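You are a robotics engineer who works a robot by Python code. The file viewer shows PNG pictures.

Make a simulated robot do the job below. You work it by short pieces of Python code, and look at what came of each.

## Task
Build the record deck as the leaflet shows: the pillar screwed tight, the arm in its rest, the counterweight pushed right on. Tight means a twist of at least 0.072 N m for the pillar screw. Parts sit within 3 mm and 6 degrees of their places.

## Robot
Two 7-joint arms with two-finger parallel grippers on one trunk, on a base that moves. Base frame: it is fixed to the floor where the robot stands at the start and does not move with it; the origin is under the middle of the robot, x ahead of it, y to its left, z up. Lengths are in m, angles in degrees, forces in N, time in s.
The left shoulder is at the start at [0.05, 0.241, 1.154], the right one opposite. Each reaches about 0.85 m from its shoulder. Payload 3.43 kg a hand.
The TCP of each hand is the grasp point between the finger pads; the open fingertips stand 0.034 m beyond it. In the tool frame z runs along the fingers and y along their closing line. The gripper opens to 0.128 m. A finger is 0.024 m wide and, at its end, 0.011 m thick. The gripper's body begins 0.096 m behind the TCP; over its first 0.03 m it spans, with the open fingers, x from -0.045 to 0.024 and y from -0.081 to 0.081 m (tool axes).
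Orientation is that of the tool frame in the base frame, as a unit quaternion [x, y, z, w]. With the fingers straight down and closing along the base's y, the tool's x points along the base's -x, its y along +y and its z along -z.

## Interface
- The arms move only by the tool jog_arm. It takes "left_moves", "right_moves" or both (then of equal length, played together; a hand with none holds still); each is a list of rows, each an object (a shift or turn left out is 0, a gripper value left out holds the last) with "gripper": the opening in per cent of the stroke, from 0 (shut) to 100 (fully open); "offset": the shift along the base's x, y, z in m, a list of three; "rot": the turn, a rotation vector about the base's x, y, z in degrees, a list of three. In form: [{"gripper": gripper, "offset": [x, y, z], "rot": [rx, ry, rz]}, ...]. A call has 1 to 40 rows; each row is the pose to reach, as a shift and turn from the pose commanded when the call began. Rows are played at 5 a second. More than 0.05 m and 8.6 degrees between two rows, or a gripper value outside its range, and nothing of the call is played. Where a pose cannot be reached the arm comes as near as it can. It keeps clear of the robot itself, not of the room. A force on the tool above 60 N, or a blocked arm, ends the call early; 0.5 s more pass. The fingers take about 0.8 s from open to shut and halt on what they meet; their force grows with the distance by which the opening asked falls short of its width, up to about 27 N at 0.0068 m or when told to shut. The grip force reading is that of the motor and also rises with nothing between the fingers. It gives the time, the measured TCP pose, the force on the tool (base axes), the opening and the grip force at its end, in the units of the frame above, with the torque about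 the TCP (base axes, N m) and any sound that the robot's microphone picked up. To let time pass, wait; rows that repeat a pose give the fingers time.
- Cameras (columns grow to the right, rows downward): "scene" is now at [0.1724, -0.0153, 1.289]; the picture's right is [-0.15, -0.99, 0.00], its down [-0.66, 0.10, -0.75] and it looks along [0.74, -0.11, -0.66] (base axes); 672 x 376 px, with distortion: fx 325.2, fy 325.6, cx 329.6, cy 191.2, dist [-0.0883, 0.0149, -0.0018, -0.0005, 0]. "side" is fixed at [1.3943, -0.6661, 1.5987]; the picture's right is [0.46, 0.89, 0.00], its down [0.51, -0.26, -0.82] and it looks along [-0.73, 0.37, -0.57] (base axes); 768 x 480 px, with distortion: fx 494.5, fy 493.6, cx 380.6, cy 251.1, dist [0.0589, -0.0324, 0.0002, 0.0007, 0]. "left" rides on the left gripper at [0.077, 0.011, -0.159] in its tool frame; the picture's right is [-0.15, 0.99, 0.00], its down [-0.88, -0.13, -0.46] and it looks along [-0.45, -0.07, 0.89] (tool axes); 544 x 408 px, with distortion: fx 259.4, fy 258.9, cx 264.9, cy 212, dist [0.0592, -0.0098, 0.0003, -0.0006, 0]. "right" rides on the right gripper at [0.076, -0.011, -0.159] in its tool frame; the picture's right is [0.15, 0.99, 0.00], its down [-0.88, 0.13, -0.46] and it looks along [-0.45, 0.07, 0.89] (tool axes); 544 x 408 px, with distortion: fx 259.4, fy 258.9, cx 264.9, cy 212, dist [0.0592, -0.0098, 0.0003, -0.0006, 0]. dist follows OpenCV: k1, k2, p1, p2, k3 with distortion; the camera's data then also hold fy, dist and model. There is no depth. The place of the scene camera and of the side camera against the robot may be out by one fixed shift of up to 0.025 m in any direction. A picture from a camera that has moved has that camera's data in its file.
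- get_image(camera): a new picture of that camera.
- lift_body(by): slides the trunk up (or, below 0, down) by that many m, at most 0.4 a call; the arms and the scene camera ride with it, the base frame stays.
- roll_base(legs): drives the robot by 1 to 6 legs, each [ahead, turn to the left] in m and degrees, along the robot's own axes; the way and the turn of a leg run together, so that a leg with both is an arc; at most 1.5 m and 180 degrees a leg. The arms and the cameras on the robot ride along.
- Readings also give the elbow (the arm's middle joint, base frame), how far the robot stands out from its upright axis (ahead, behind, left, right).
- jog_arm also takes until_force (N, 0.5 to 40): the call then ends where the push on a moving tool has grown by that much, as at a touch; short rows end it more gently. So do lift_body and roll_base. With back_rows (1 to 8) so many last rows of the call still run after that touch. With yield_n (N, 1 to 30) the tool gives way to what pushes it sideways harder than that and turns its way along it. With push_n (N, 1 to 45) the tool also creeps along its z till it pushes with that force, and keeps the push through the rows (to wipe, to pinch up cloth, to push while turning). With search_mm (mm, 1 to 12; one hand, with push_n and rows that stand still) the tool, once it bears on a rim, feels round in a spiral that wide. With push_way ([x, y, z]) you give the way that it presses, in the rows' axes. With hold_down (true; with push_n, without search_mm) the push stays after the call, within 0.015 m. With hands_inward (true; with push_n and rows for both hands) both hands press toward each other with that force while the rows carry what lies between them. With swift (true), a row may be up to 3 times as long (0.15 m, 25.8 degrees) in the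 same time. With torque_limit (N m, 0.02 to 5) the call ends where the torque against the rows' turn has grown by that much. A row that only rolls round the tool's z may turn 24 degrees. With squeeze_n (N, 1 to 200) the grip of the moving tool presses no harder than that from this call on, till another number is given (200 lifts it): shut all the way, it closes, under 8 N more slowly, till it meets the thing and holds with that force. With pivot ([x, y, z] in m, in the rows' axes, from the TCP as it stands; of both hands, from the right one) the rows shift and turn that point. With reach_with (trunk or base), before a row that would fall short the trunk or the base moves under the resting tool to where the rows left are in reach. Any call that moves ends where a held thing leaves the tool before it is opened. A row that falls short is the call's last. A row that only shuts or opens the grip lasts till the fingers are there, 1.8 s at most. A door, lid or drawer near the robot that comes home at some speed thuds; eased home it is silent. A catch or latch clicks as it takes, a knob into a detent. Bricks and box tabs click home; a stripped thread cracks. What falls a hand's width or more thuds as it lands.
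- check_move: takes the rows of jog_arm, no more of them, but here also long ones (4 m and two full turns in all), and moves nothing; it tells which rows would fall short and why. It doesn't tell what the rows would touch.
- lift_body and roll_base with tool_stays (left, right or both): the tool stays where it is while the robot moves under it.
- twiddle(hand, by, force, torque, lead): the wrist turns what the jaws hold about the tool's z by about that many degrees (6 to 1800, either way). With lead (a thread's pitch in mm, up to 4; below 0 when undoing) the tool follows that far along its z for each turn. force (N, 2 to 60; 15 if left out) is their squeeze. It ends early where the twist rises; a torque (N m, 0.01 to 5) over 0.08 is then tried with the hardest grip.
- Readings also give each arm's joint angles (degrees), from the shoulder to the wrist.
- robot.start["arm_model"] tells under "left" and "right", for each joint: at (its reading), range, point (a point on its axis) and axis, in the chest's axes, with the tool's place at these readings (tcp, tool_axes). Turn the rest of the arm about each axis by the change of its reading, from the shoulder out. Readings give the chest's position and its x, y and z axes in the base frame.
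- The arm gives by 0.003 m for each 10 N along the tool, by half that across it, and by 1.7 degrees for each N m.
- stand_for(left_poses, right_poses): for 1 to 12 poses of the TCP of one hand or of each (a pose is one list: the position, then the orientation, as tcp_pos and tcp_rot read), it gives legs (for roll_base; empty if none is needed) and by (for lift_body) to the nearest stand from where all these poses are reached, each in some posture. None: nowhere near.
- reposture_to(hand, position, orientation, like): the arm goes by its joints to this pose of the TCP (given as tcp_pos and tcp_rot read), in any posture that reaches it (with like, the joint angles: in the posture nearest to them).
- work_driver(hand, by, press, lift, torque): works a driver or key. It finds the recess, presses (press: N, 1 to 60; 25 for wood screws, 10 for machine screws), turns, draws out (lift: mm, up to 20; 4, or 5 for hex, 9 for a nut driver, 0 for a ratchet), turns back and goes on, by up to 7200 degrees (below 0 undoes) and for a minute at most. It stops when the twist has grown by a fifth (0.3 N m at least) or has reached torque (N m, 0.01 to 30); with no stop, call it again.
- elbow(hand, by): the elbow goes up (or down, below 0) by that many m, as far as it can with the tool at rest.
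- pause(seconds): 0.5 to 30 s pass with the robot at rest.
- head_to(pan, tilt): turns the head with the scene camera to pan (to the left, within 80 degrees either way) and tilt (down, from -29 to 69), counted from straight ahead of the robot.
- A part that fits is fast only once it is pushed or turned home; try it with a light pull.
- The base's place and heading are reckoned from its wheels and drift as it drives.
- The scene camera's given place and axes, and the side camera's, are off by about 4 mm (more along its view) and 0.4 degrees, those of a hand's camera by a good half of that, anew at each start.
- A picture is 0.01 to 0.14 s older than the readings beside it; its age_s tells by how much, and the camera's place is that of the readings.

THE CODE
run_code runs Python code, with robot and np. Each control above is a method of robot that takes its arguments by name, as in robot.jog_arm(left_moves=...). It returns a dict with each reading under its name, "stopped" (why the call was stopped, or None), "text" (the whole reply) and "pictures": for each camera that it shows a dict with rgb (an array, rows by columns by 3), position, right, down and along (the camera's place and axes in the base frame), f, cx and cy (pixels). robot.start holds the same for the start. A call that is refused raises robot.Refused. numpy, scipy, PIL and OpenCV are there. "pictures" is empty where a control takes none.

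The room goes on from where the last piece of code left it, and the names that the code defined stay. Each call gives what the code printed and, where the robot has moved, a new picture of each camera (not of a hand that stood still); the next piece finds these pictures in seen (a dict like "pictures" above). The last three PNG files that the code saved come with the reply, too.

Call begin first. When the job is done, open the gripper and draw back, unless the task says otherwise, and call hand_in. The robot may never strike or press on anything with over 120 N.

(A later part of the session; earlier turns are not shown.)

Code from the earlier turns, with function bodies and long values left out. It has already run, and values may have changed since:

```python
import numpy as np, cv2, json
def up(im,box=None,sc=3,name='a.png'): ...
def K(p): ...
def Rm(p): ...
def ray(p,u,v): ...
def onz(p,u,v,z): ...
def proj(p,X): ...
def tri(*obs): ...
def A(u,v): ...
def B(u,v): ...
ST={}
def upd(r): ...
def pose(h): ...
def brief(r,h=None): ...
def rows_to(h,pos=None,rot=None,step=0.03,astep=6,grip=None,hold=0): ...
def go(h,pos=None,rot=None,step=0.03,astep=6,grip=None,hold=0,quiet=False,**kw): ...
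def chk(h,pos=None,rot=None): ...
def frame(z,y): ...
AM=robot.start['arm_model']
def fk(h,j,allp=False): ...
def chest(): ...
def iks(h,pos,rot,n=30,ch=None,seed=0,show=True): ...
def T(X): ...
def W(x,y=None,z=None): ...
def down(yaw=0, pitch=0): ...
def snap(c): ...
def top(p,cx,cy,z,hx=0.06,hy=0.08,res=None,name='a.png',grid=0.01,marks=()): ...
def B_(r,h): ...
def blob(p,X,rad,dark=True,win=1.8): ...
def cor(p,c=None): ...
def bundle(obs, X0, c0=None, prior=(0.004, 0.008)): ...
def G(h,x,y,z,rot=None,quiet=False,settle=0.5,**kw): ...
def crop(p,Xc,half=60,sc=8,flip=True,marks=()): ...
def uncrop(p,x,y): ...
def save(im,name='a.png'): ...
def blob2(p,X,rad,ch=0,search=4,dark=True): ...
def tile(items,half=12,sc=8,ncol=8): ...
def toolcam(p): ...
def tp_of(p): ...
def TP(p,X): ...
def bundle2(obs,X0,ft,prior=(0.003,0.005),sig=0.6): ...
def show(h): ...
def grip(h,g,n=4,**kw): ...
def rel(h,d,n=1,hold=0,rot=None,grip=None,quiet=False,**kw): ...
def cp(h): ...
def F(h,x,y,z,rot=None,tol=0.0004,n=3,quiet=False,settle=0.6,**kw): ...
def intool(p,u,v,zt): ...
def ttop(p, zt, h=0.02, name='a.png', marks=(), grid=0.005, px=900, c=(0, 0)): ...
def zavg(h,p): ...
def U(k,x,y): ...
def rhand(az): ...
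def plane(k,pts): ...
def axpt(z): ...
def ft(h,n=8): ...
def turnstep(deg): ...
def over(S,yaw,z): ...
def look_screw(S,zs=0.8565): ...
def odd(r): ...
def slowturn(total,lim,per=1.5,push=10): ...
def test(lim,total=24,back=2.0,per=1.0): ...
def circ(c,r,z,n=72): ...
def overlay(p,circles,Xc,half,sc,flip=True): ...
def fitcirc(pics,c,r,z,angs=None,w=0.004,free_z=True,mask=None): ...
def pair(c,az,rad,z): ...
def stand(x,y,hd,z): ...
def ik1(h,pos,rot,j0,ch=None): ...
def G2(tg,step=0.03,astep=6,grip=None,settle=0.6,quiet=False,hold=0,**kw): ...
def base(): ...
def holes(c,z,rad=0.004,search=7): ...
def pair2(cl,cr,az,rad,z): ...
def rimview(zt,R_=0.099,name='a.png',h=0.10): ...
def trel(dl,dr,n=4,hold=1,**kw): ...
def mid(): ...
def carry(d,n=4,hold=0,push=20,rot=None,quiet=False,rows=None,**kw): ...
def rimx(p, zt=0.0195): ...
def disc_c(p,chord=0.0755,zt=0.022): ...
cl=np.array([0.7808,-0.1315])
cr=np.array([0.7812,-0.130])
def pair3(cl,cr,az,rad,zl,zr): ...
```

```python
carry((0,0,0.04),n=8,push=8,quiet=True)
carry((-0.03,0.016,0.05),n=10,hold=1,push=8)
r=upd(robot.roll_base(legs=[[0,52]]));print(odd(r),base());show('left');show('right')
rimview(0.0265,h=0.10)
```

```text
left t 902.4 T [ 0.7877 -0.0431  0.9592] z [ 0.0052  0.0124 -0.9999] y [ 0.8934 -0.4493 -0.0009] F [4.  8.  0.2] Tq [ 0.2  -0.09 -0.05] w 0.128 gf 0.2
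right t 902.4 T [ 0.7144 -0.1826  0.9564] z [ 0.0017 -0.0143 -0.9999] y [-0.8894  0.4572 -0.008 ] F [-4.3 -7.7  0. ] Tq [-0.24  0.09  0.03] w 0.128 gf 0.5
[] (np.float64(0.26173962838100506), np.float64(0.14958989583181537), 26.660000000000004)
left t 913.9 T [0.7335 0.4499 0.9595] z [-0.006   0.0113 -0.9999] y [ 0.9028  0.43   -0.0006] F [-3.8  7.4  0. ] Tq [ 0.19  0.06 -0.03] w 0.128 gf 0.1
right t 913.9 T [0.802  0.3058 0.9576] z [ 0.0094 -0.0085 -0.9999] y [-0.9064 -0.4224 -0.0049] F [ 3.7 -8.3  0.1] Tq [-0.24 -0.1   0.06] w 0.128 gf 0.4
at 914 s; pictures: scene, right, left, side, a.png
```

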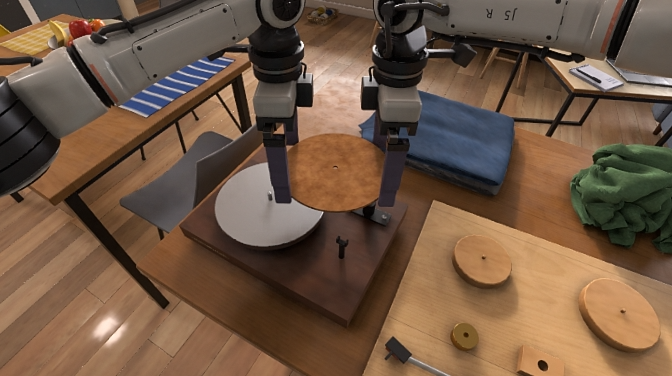

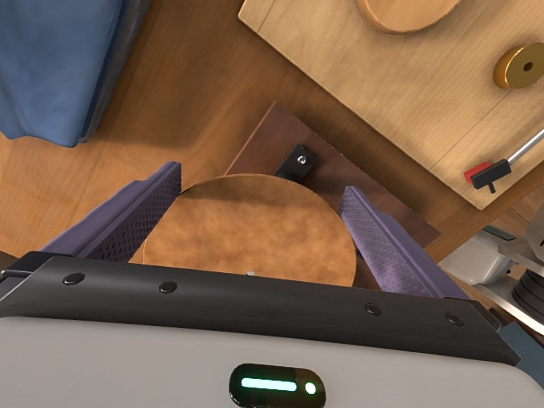

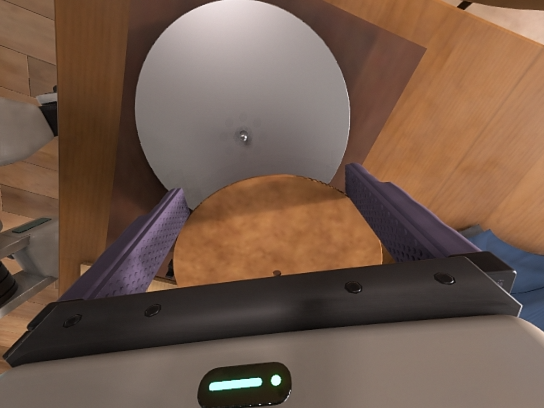

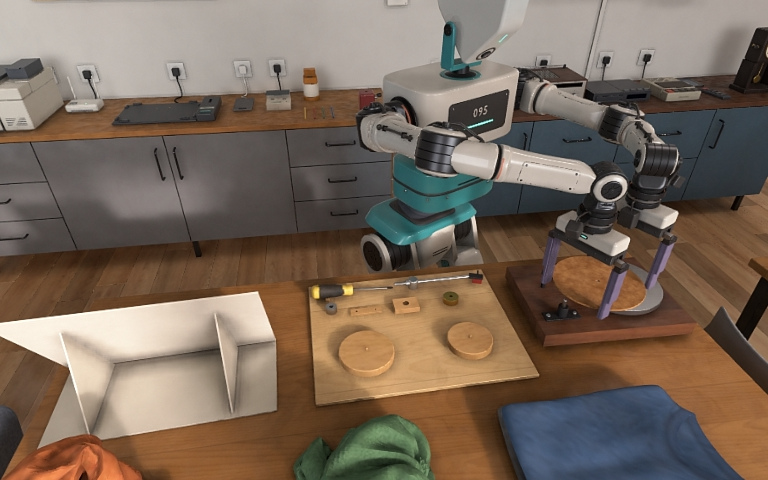

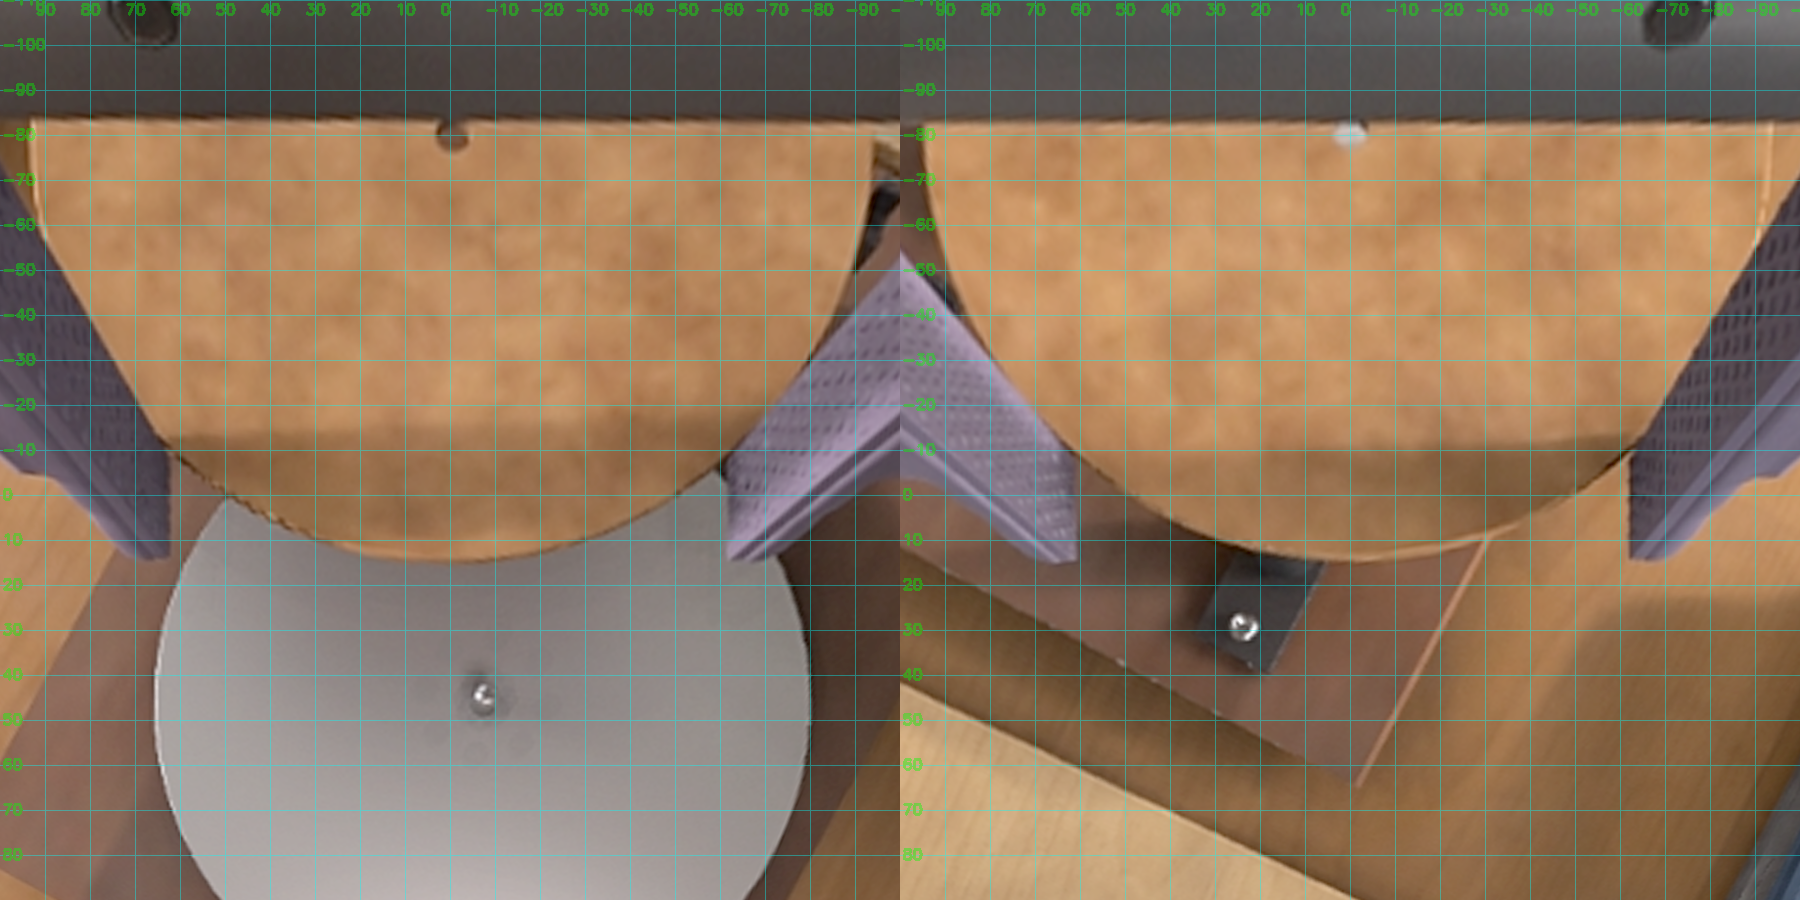

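```python
pl=snap('left');a_,b_=tp_of(pl)
hole=T(a_+b_.apply([-0.0797,-0.0005,0.0265]));print('hole',hole)
x=fitcirc([pl],(0.705,0.478),0.099,0.8665,free_z=False)
A=top(cor(pl),0.705,0.478,0.8665,0.11,0.11,res=0.22/900,name=None,grid=0.02)
Bm=top(cor(pl),0.705,0.478,0.880,0.015,0.015,res=0.03/900,name=None,grid=0.005)
save(np.hstack([A,Bm]))
```

```text
hole [0.7674 0.3785 0.9324]
n 59 fit [0.7054 0.4766 0.099  0.8665] mad 0.0001
Traceback (most recent call last):
  File "code103", line 6, in <module>
    save(np.hstack([A,Bm]))
         ~~~~~~~~~^^^^^^^^
ValueError: all the input array dimensions except for the concatenation axis must match exactly, but along dimension 0, the array at index 0 has size 900 and the array at index 1 has size 901
at 914 s; pictures: none, as the robot has not moved
```

```python
save(Bm,'b.png')
def hs(*ims):
    H=max(i.shape[0] for i in ims);return np.hstack([np.pad(i,((0,H-i.shape[0]),(0,0),(0,0))) for i in ims])
SPN=np.array([0.7054,0.4766])
d=SPN-hole[:2]
carry((d[0],d[1],0),n=14,hold=1,push=8,quiet=True)
carry((0,0,-0.040),n=10,hold=2,push=8)
def matview():
    out=[]
    for h in('left','right'):
        p=snap(h);a_,b_=tp_of(p);hc={'left':[-0.0797,-0.0005,0.0265],'right':[-0.0805,0,0.0265]}[h]
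        print(h,'hole',T(a_+b_.apply(hc)));out.append(p)
    return out
pl,pr=matview()
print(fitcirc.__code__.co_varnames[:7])
save(hs(top(cor(pl),0.705,0.478,0.8665,0.12,0.12,res=0.24/800,name=None,grid=0.02),top(cor(pr),0.705,0.478,0.8645,0.12,0.12,res=0.24/800,name=None,grid=0.02)))
```

```text
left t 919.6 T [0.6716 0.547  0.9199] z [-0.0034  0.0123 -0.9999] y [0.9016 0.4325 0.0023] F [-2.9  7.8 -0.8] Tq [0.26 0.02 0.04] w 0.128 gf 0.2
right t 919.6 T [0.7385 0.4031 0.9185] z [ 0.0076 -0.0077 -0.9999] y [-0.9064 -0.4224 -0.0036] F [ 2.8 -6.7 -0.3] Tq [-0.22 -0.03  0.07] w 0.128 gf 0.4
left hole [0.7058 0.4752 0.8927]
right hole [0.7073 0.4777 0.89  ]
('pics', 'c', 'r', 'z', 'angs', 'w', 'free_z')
at 920 s; pictures: scene, right, left, side, b.png, a.png
```

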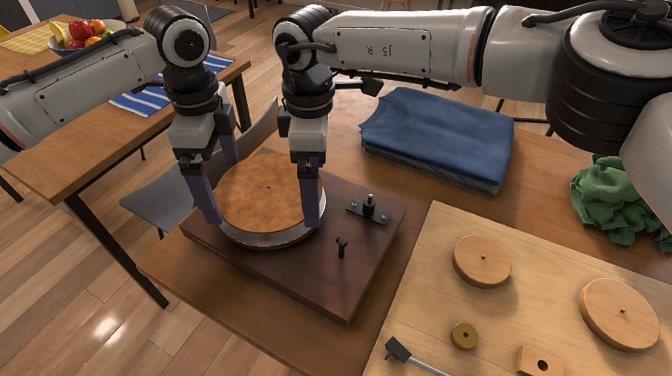

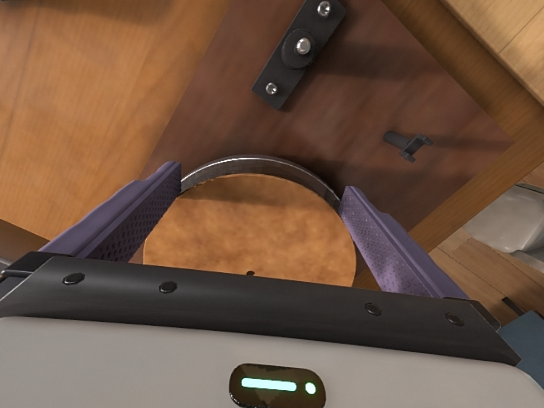

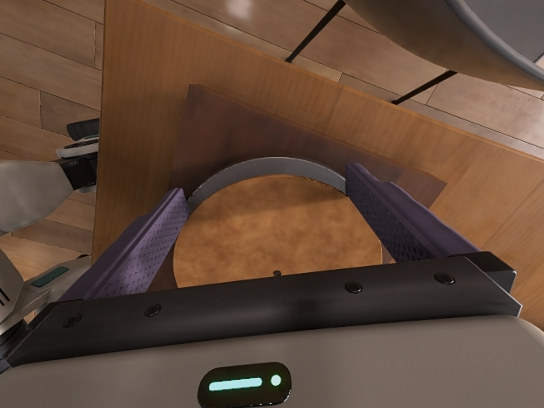

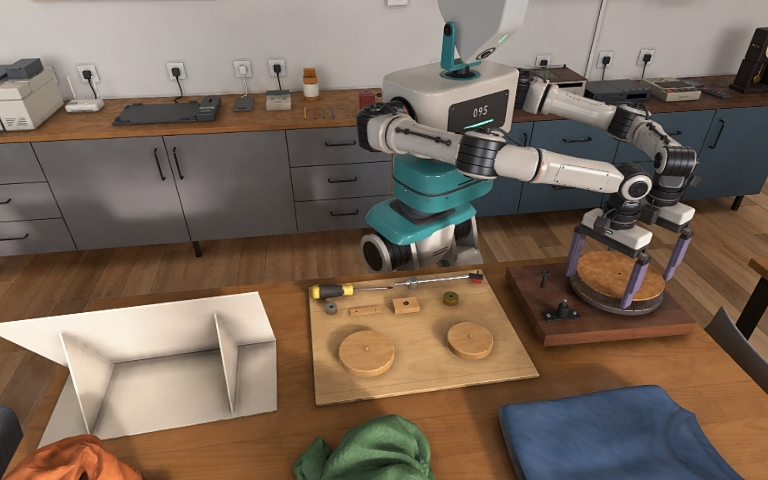

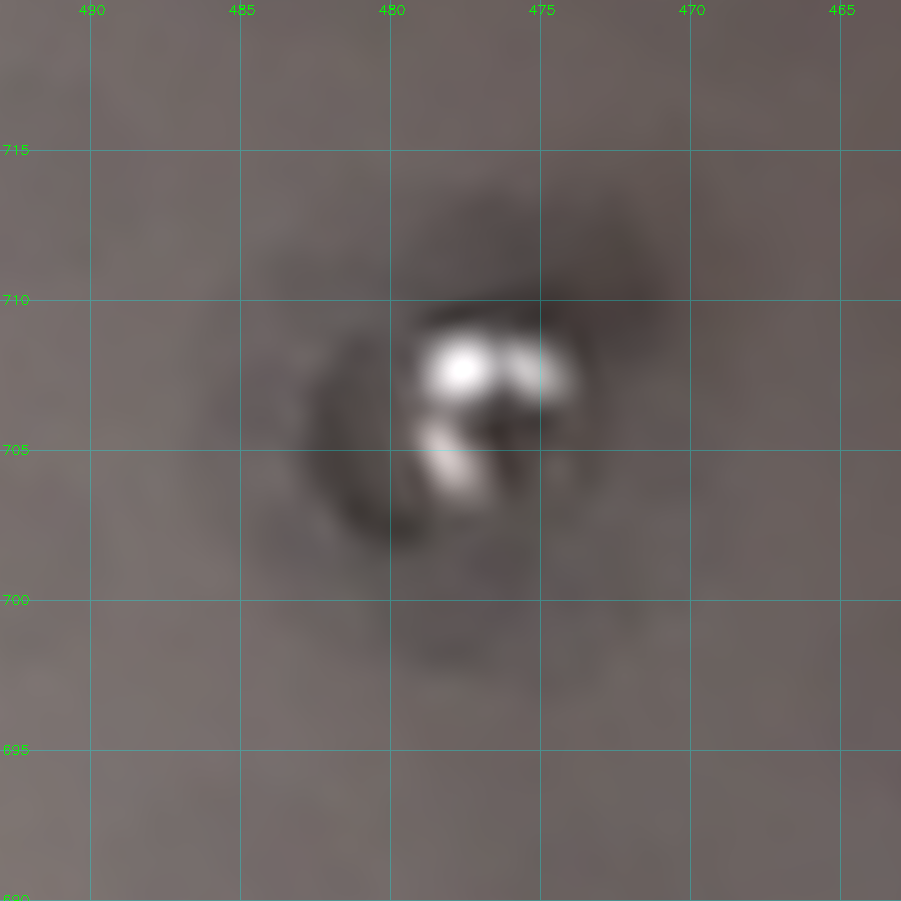

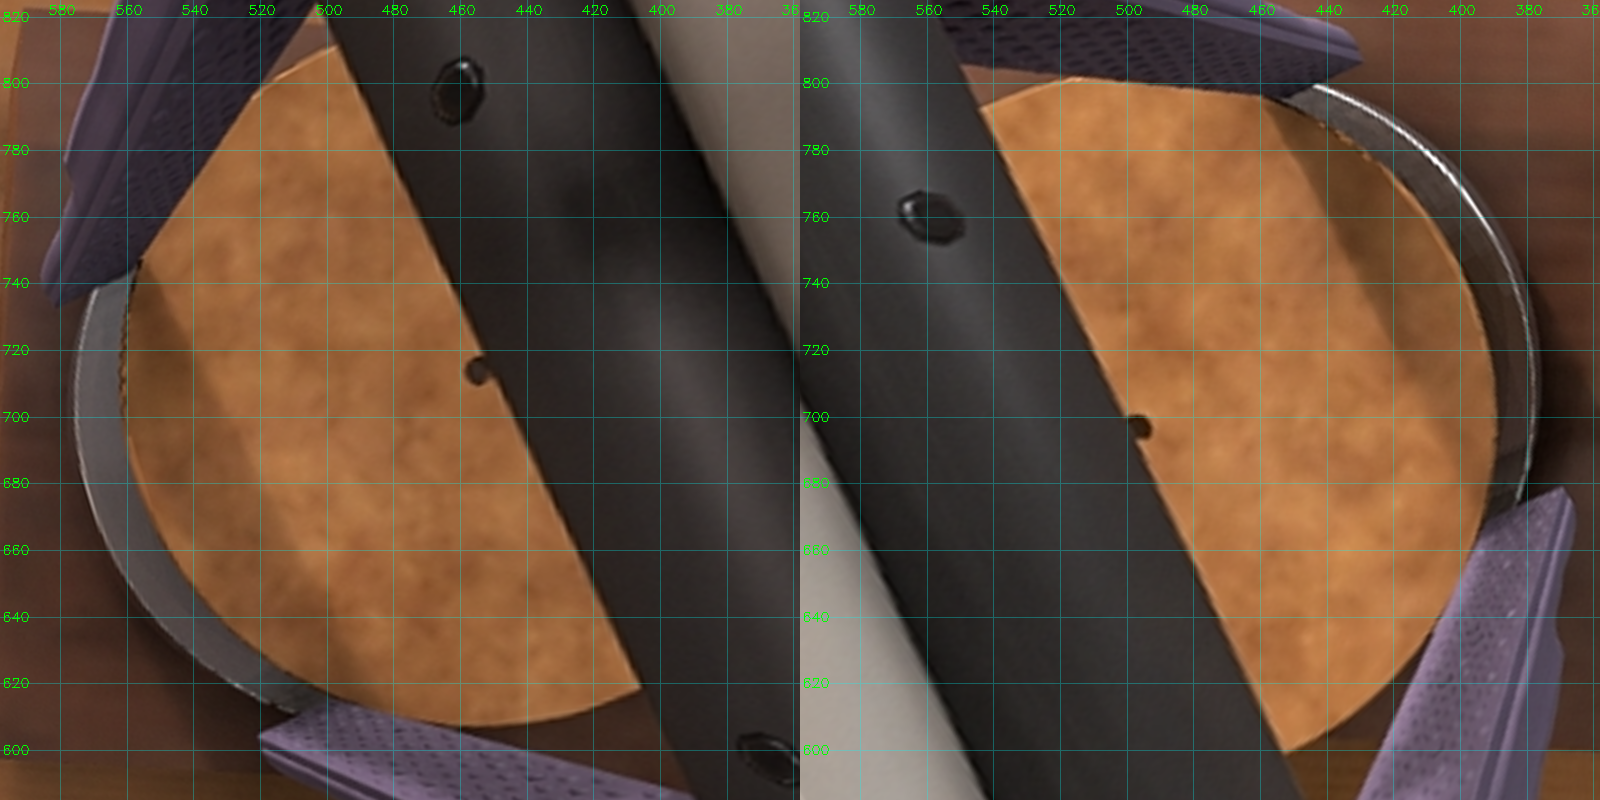

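```python
carry((0,0.0003,-0.007),n=5,hold=2,push=8)
pl,pr=matview()
save(hs(ttop(pl,0.0265,h=0.015,c=(-0.078,0),px=600,name=None),ttop(pr,0.0265,h=0.015,c=(-0.078,0),px=600,name=None)),'b.png')
save(hs(ttop(pl,0.046,h=0.07,c=(0.0,0),px=900,name=None,grid=0.01),ttop(pr,0.046,h=0.07,c=(0.0,0),px=900,name=None,grid=0.01)),'a.png')
```

```text
left t 921.2 T [0.6738 0.5471 0.9131] z [-0.0042  0.0105 -0.9999] y [0.9028 0.43   0.0008] F [-3.   7.4  0. ] Tq [ 0.21  0.03 -0.06] w 0.128 gf 0.3
right t 921.2 T [0.7401 0.4028 0.9096] z [ 0.0076 -0.0077 -0.9999] y [-0.9064 -0.4224 -0.0036] F [ 3.8 -7.6  0.2] Tq [-0.2  -0.02  0.03] w 0.128 gf 0.4
left hole [0.7059 0.4757 0.8852]
right hole [0.7072 0.4766 0.8839]
at 921 s; pictures: scene, right, left, side, b.png, a.png
```

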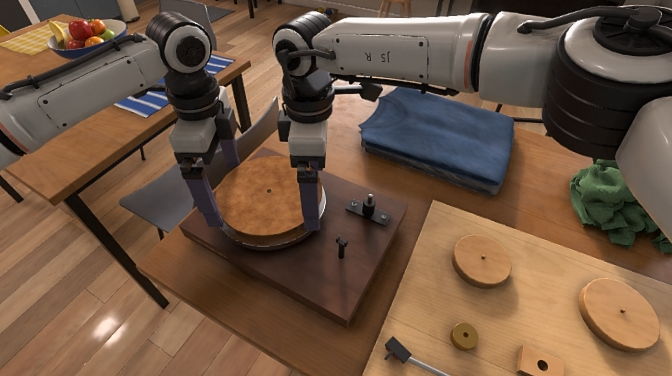

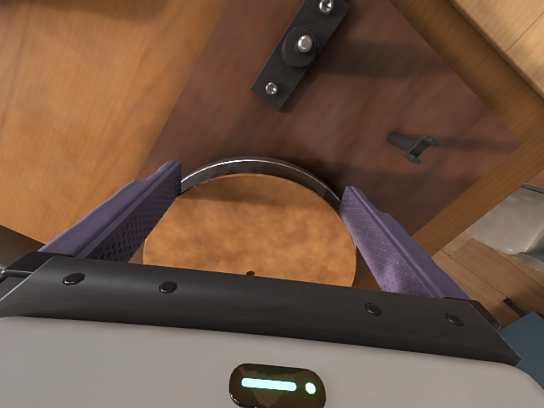

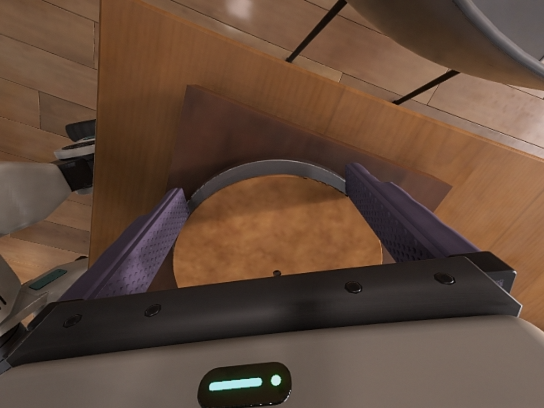

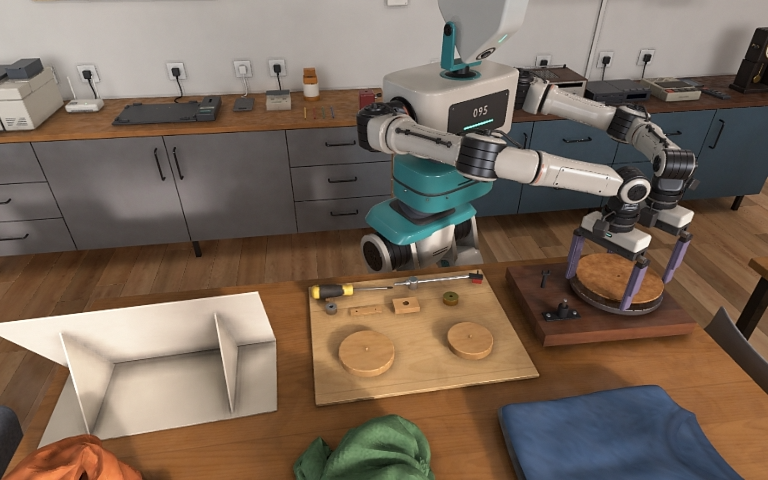

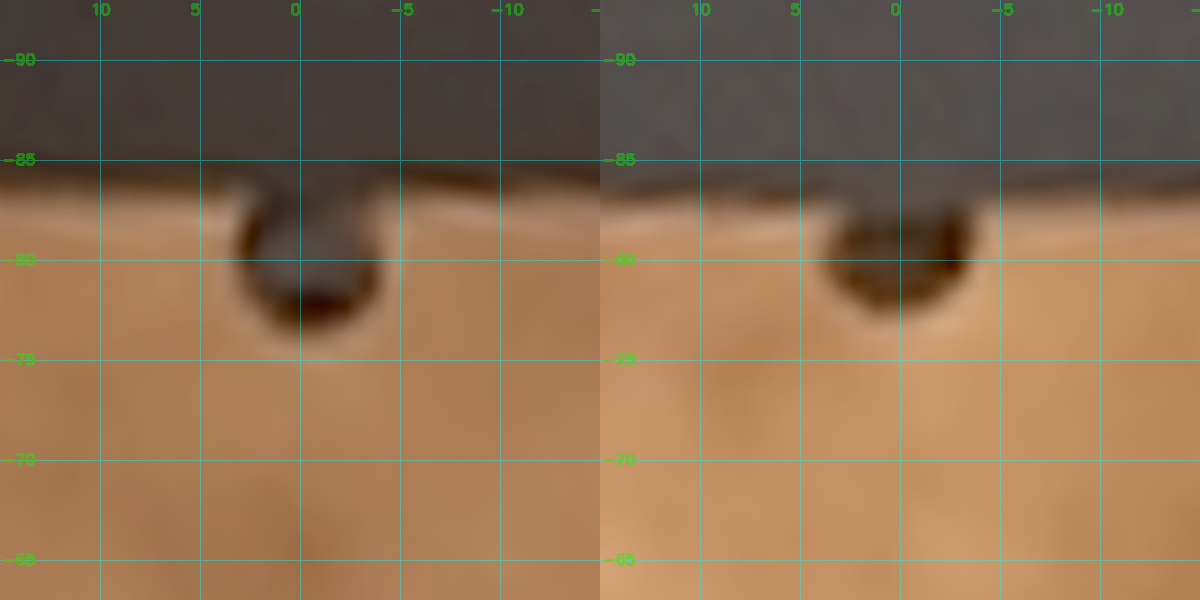

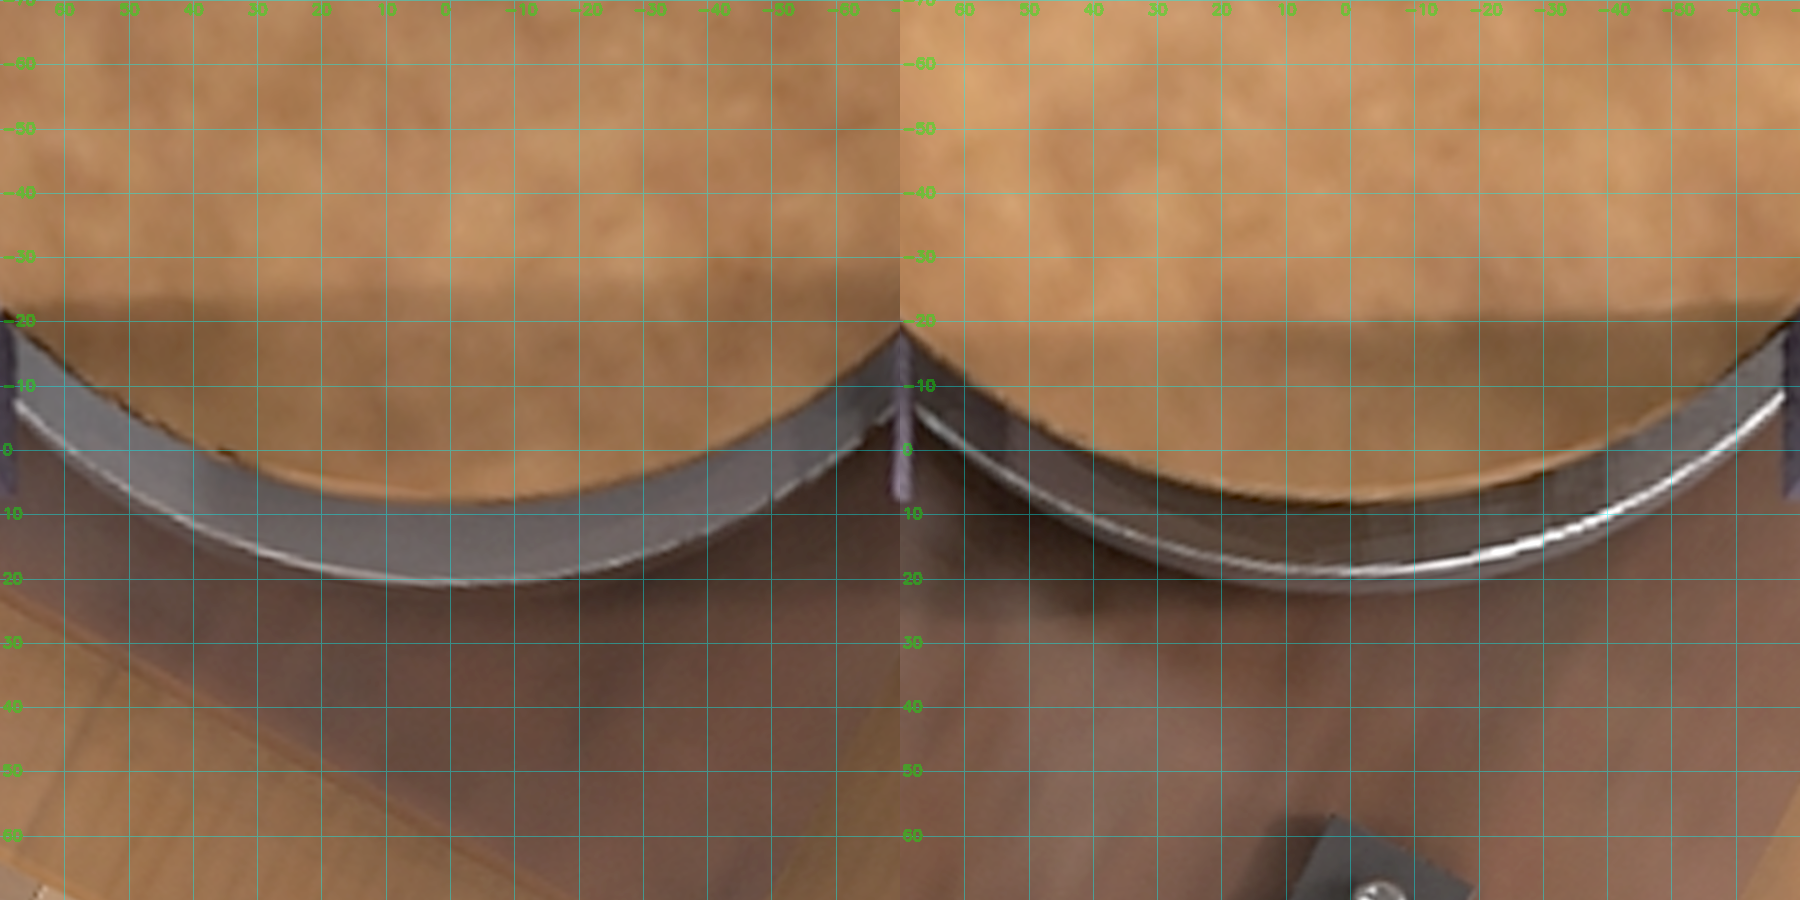

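```python
carry((-0.001,0.0002,0),n=2,hold=1,push=7,quiet=True)
for i in range(3):
    r=carry((0,0,-0.003),n=3,hold=2,push=7)
    fz=ST['left_force'][2]+ST['right_force'][2]
    if fz>2.5: break
pl,pr=matview()
save(hs(ttop(pl,0.0265,h=0.015,c=(-0.078,0),px=600,name=None),ttop(pr,0.0265,h=0.015,c=(-0.078,0),px=600,name=None)),'b.png')
```

```text
left t 923.7 T [0.6708 0.5478 0.9112] z [-0.0034  0.0124 -0.9999] y [0.9028 0.43   0.0023] F [-2.7  6.4 -0.7] Tq [ 0.17  0.07 -0.04] w 0.128 gf 0.1
right t 923.7 T [0.7398 0.4041 0.9074] z [ 0.0084 -0.0058 -0.9999] y [-0.9064 -0.4224 -0.0051] F [ 3.1 -6.6  0.1] Tq [-0.16 -0.04 -0.02] w 0.128 gf 0.3
left t 924.8 T [0.6715 0.5476 0.9077] z [-0.0023  0.0097 -1.    ] y [0.9016 0.4325 0.0021] F [-2.4  7.4  0.6] Tq [0.22 0.02 0.01] w 0.128 gf 0.3
right t 924.8 T [0.7382 0.4043 0.9052] z [ 0.0084 -0.0058 -0.9999] y [-0.9064 -0.4224 -0.0051] F [ 3.3 -6.7 -0.7] Tq [-0.19 -0.04  0.05] w 0.128 gf 0.6
left t 926.0 T [0.6708 0.5479 0.9039] z [-0.0023  0.0097 -0.9999] y [0.9028 0.43   0.0021] F [-3.2  6.2  0.4] Tq [ 0.23  0.04 -0.06] w 0.128 gf 0.3
right t 926.0 T [0.74   0.4044 0.9023] z [ 0.0084 -0.0058 -0.9999] y [-0.9064 -0.4224 -0.0051] F [ 2.2 -5.6 -0.5] Tq [-0.18 -0.03  0.06] w 0.128 gf 0.2
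left hole [0.7052 0.4753 0.8762]
right hole [0.7055 0.4747 0.8737]
at 926 s; pictures: scene, right, left, side, b.png
```

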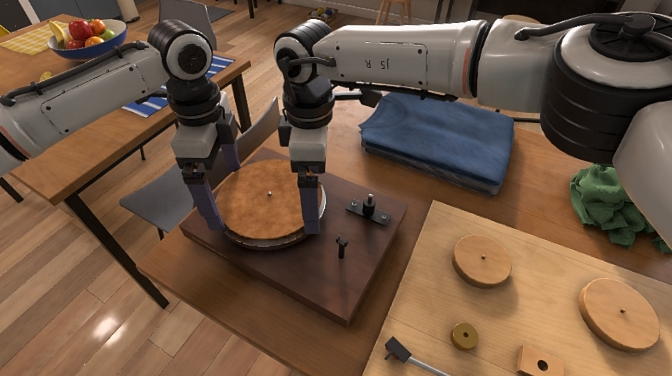

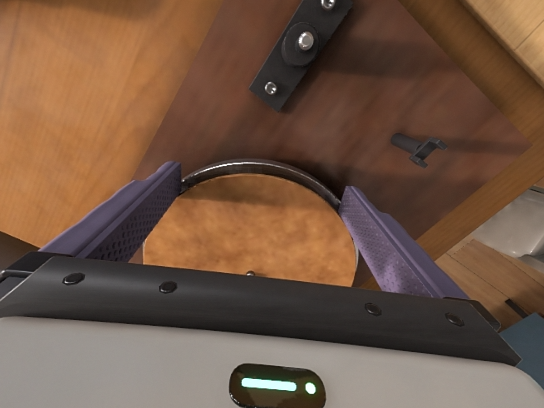

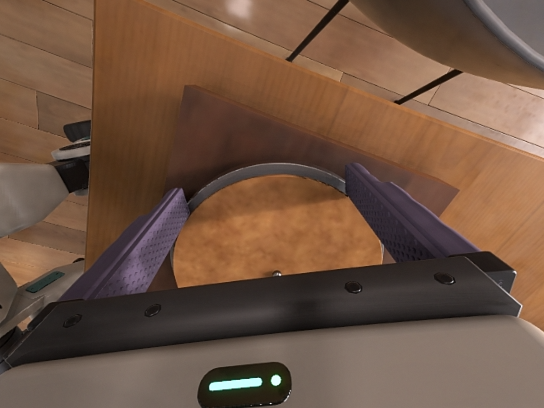

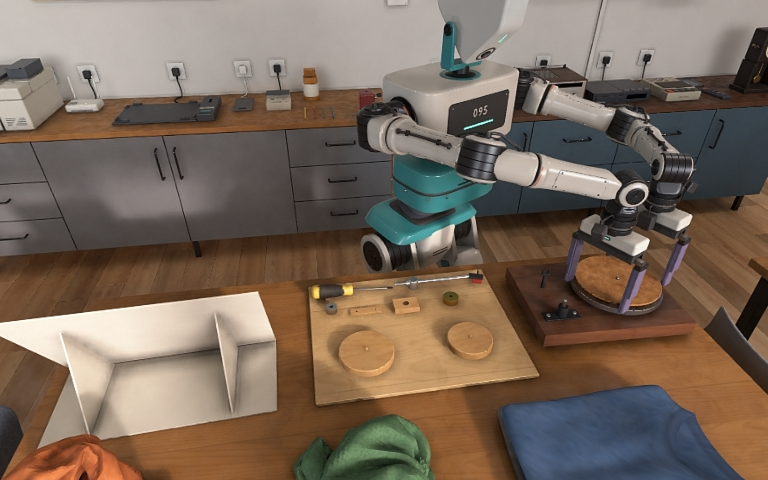

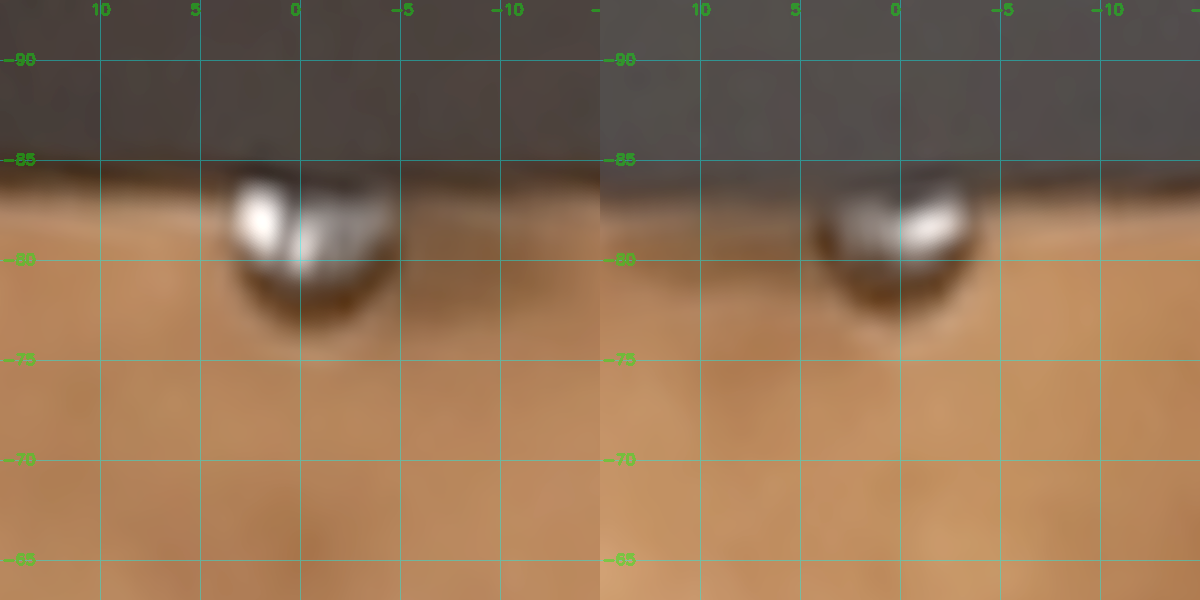

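```python
for i in range(3):
    r=carry((0,0,-0.0015),n=2,hold=2,push=6)
    fz=max(ST['left_force'][2],ST['right_force'][2])
    if fz>1.5: break
trel((0.002,0,-0.0007),(0.002,0,-0.0007),n=4,hold=2)
trel((0.012,0,-0.001),(0.012,0,-0.001),n=4,hold=1)
trel((0.003,0,-0.07),(0.003,0,-0.07),n=6,hold=1)
```

```text
left t 927.0 T [0.6709 0.5479 0.9025] z [-0.0005  0.0089 -1.    ] y [0.9016 0.4325 0.0034] F [-1.7  5.4  0.7] Tq [0.15 0.05 0.01] w 0.128 gf 0.2
right t 927.0 T [0.7389 0.4026 0.899 ] z [ 0.0065 -0.005  -1.    ] y [-0.9064 -0.4224 -0.0038] F [ 3.  -4.2  1.6] Tq [-0.12 -0.05 -0.03] w 0.128 gf 0.3
[]
left t 928.3 T [0.6708 0.5489 0.9033] z [-0.0002  0.0045 -1.    ] y [0.904  0.4275 0.0017] F [-1.8  2.8 -0.8] Tq [ 0.1   0.03 -0.04] w 0.128 gf 0.7
right t 928.3 T [0.7382 0.4039 0.9012] z [ 0.0081 -0.0014 -1.    ] y [-0.9082 -0.4184 -0.0068] F [ 2.7 -2.8 -0.4] Tq [-0.06  0.   -0.1 ] w 0.128 gf 0.0
[]
left t 929.4 T [0.6673 0.5586 0.9052] z [-0.0008 -0.0018 -1.    ] y [ 0.9028  0.43   -0.0015] F [ 0.2 -0.3  0.1] Tq [0.03 0.07 0.02] w 0.128 gf 0.1
right t 929.4 T [0.7421 0.3937 0.9025] z [ 0.0042  0.0047 -1.    ] y [-0.9059 -0.4235 -0.0058] F [-0.3  0.1  0. ] Tq [ 0.01 -0.02  0.03] w 0.128 gf 0.1
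[]
left t 931.1 T [0.6635 0.559  0.9758] z [-0.0008 -0.0018 -1.    ] y [ 0.904   0.4275 -0.0015] F [ 0.5 -0.3 -0.4] Tq [-0.01  0.02 -0.03] w 0.128 gf 0.0
right t 931.1 T [0.7427 0.3901 0.9724] z [ 0.0042  0.0047 -1.    ] y [-0.9059 -0.4235 -0.0058] F [-1.2  0.   1.1] Tq [0.03 0.01 0.01] w 0.128 gf 0.0
at 931 s; pictures: scene, right, left, side
```

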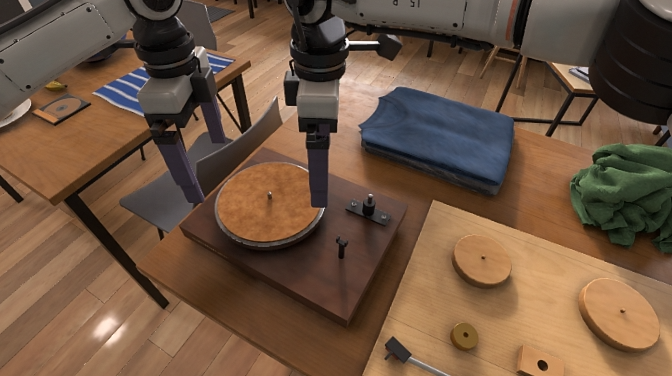

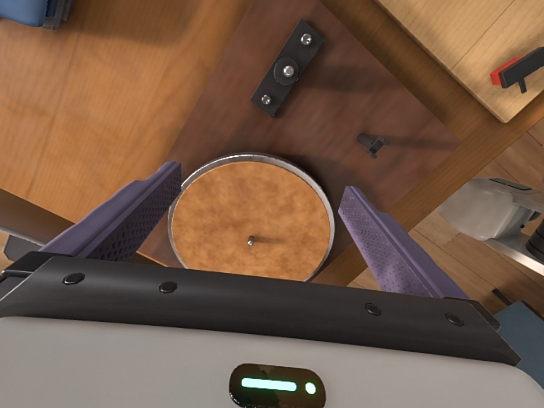

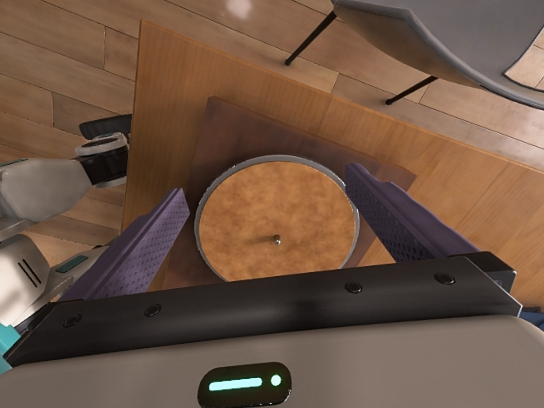

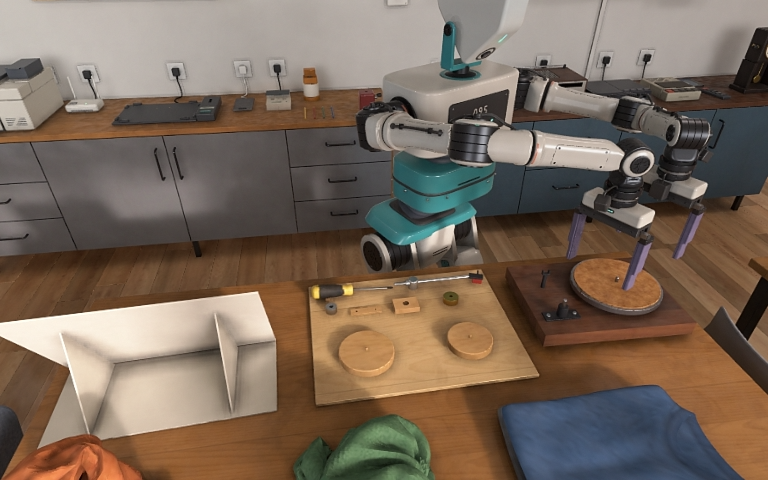

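```python
PR_deck=snap('right');PL_deck=snap('left')
print(AM['left']['range']);print(AM['right']['range'])
for h in('left','right'):print(h,np.round(ST[h+'_joint angles']))
def rb(a,l):  # robot-relative to table xy
    x,y,h=base();h=np.radians(h);return x+a*np.cos(h)-l*np.sin(h),y+a*np.sin(h)+l*np.cos(h)
hd=base()[2]
G('right',*rb(0.52,-0.28),1.02,down(hd+90))
G('left',*rb(0.46,0.12),1.0,down(hd-60))
r=upd(robot.roll_base(legs=[[0,-27]]));print(odd(r),base());show('left');show('right')
```

```text
[[-66.0, 170.0], [-23.0, 147.0], [-147.0, 147.0], [2.0, 144.0], [-164.0, 164.0], [-115.0, 115.0], [-172.0, 172.0]]
[[-66.0, 170.0], [-23.0, 147.0], [-147.0, 147.0], [2.0, 144.0], [-164.0, 164.0], [-115.0, 115.0], [-172.0, 172.0]]
left [  83.   31.  -72.   78.   81. -102.  -46.]
right [ 102.    2. -106.   61.  -72.   83.  147.]
right t 934.1 T [0.8525 0.1299 1.0204] z [-0.0011  0.0026 -1.    ] y [-0.8935 -0.4491 -0.0002] F [-0.3  0.1  0.7] Tq [-0.02  0.    0.  ] w 0.128 gf 0.1
left t 936.2 T [0.6206 0.4629 0.9983] z [ 0.0003  0.002  -1.    ] y [0.5508 0.8347 0.0018] F [-0.  -0.6  0.3] Tq [0.02 0.02 0.04] w 0.128 gf 0.1
[] (np.float64(0.2574717962830615), np.float64(0.15242284644623882), -0.13999999999999702)
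left t 938.0 T [0.7238 0.2696 0.9981] z [ 0.  0. -1.] y [0.8687 0.4954 0.    ] F [0.6 0.4 0.4] Tq [-0.06  0.02 -0.03] w 0.128 gf 0.1
right t 938.0 T [ 0.7832 -0.1331  1.0212] z [-0.0032  0.0024 -1.    ] y [-1.     -0.0018  0.0032] F [-0.4 -0.8 -0.1] Tq [-0.01 -0.01  0.01] w 0.128 gf 0.0
at 938 s; pictures: scene, right, left, side
```

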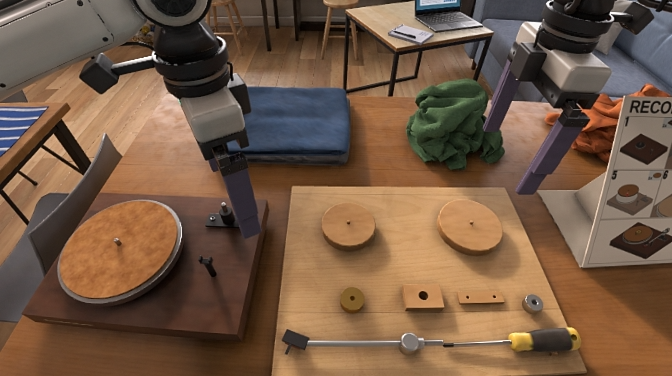

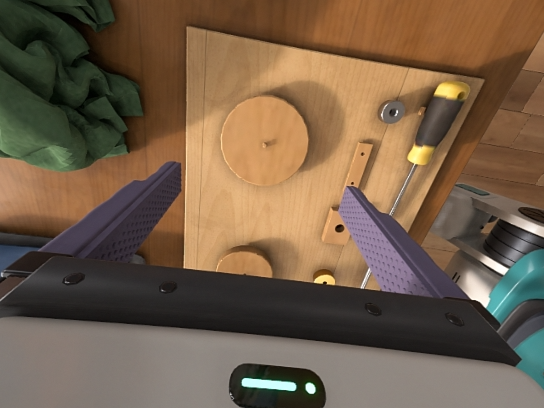

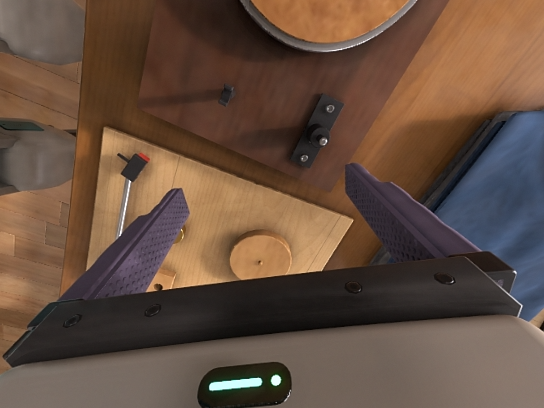

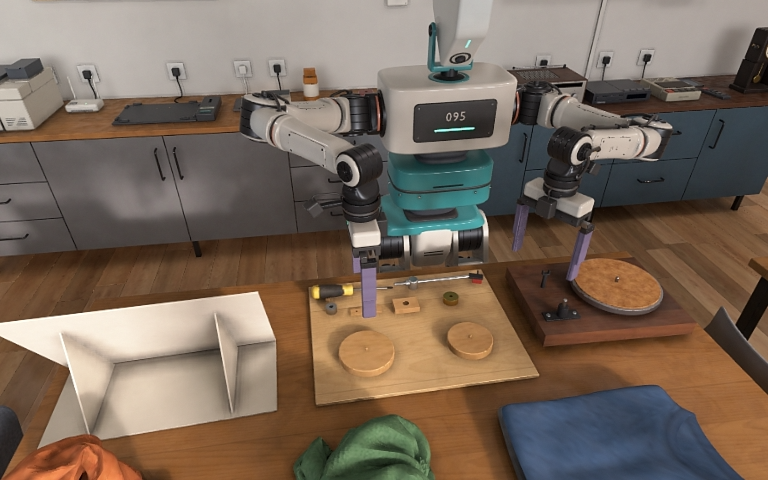

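```python
G('left',0.64,0.10,0.94,down(-60),grip=50)
p1=snap('left')
G('left',0.64,0.10,0.875,down(-60))
p2=snap('left')
save(hs(top(cor(p1),0.64,0.10,0.8225,0.03,0.03,res=0.06/800,name=None,grid=0.005),top(cor(p2),0.64,0.10,0.8225,0.03,0.03,res=0.06/800,name=None,grid=0.005)))
```

```text
left t 940.4 T [0.6371 0.0983 0.9391] z [ 0.0007  0.0019 -1.    ] y [0.8701 0.4929 0.0016] F [0.1 0.4 0. ] Tq [ 0.01  0.07 -0.02] w 0.064 gf 0.1
left t 941.8 T [0.6406 0.1    0.8751] z [ 0.0007  0.0019 -1.    ] y [0.8637 0.504  0.0016] F [-0.3  0.1 -0.3] Tq [-0.02 -0.01  0.  ] w 0.064 gf 0.1
at 942 s; pictures: scene, left, side, a.png
```

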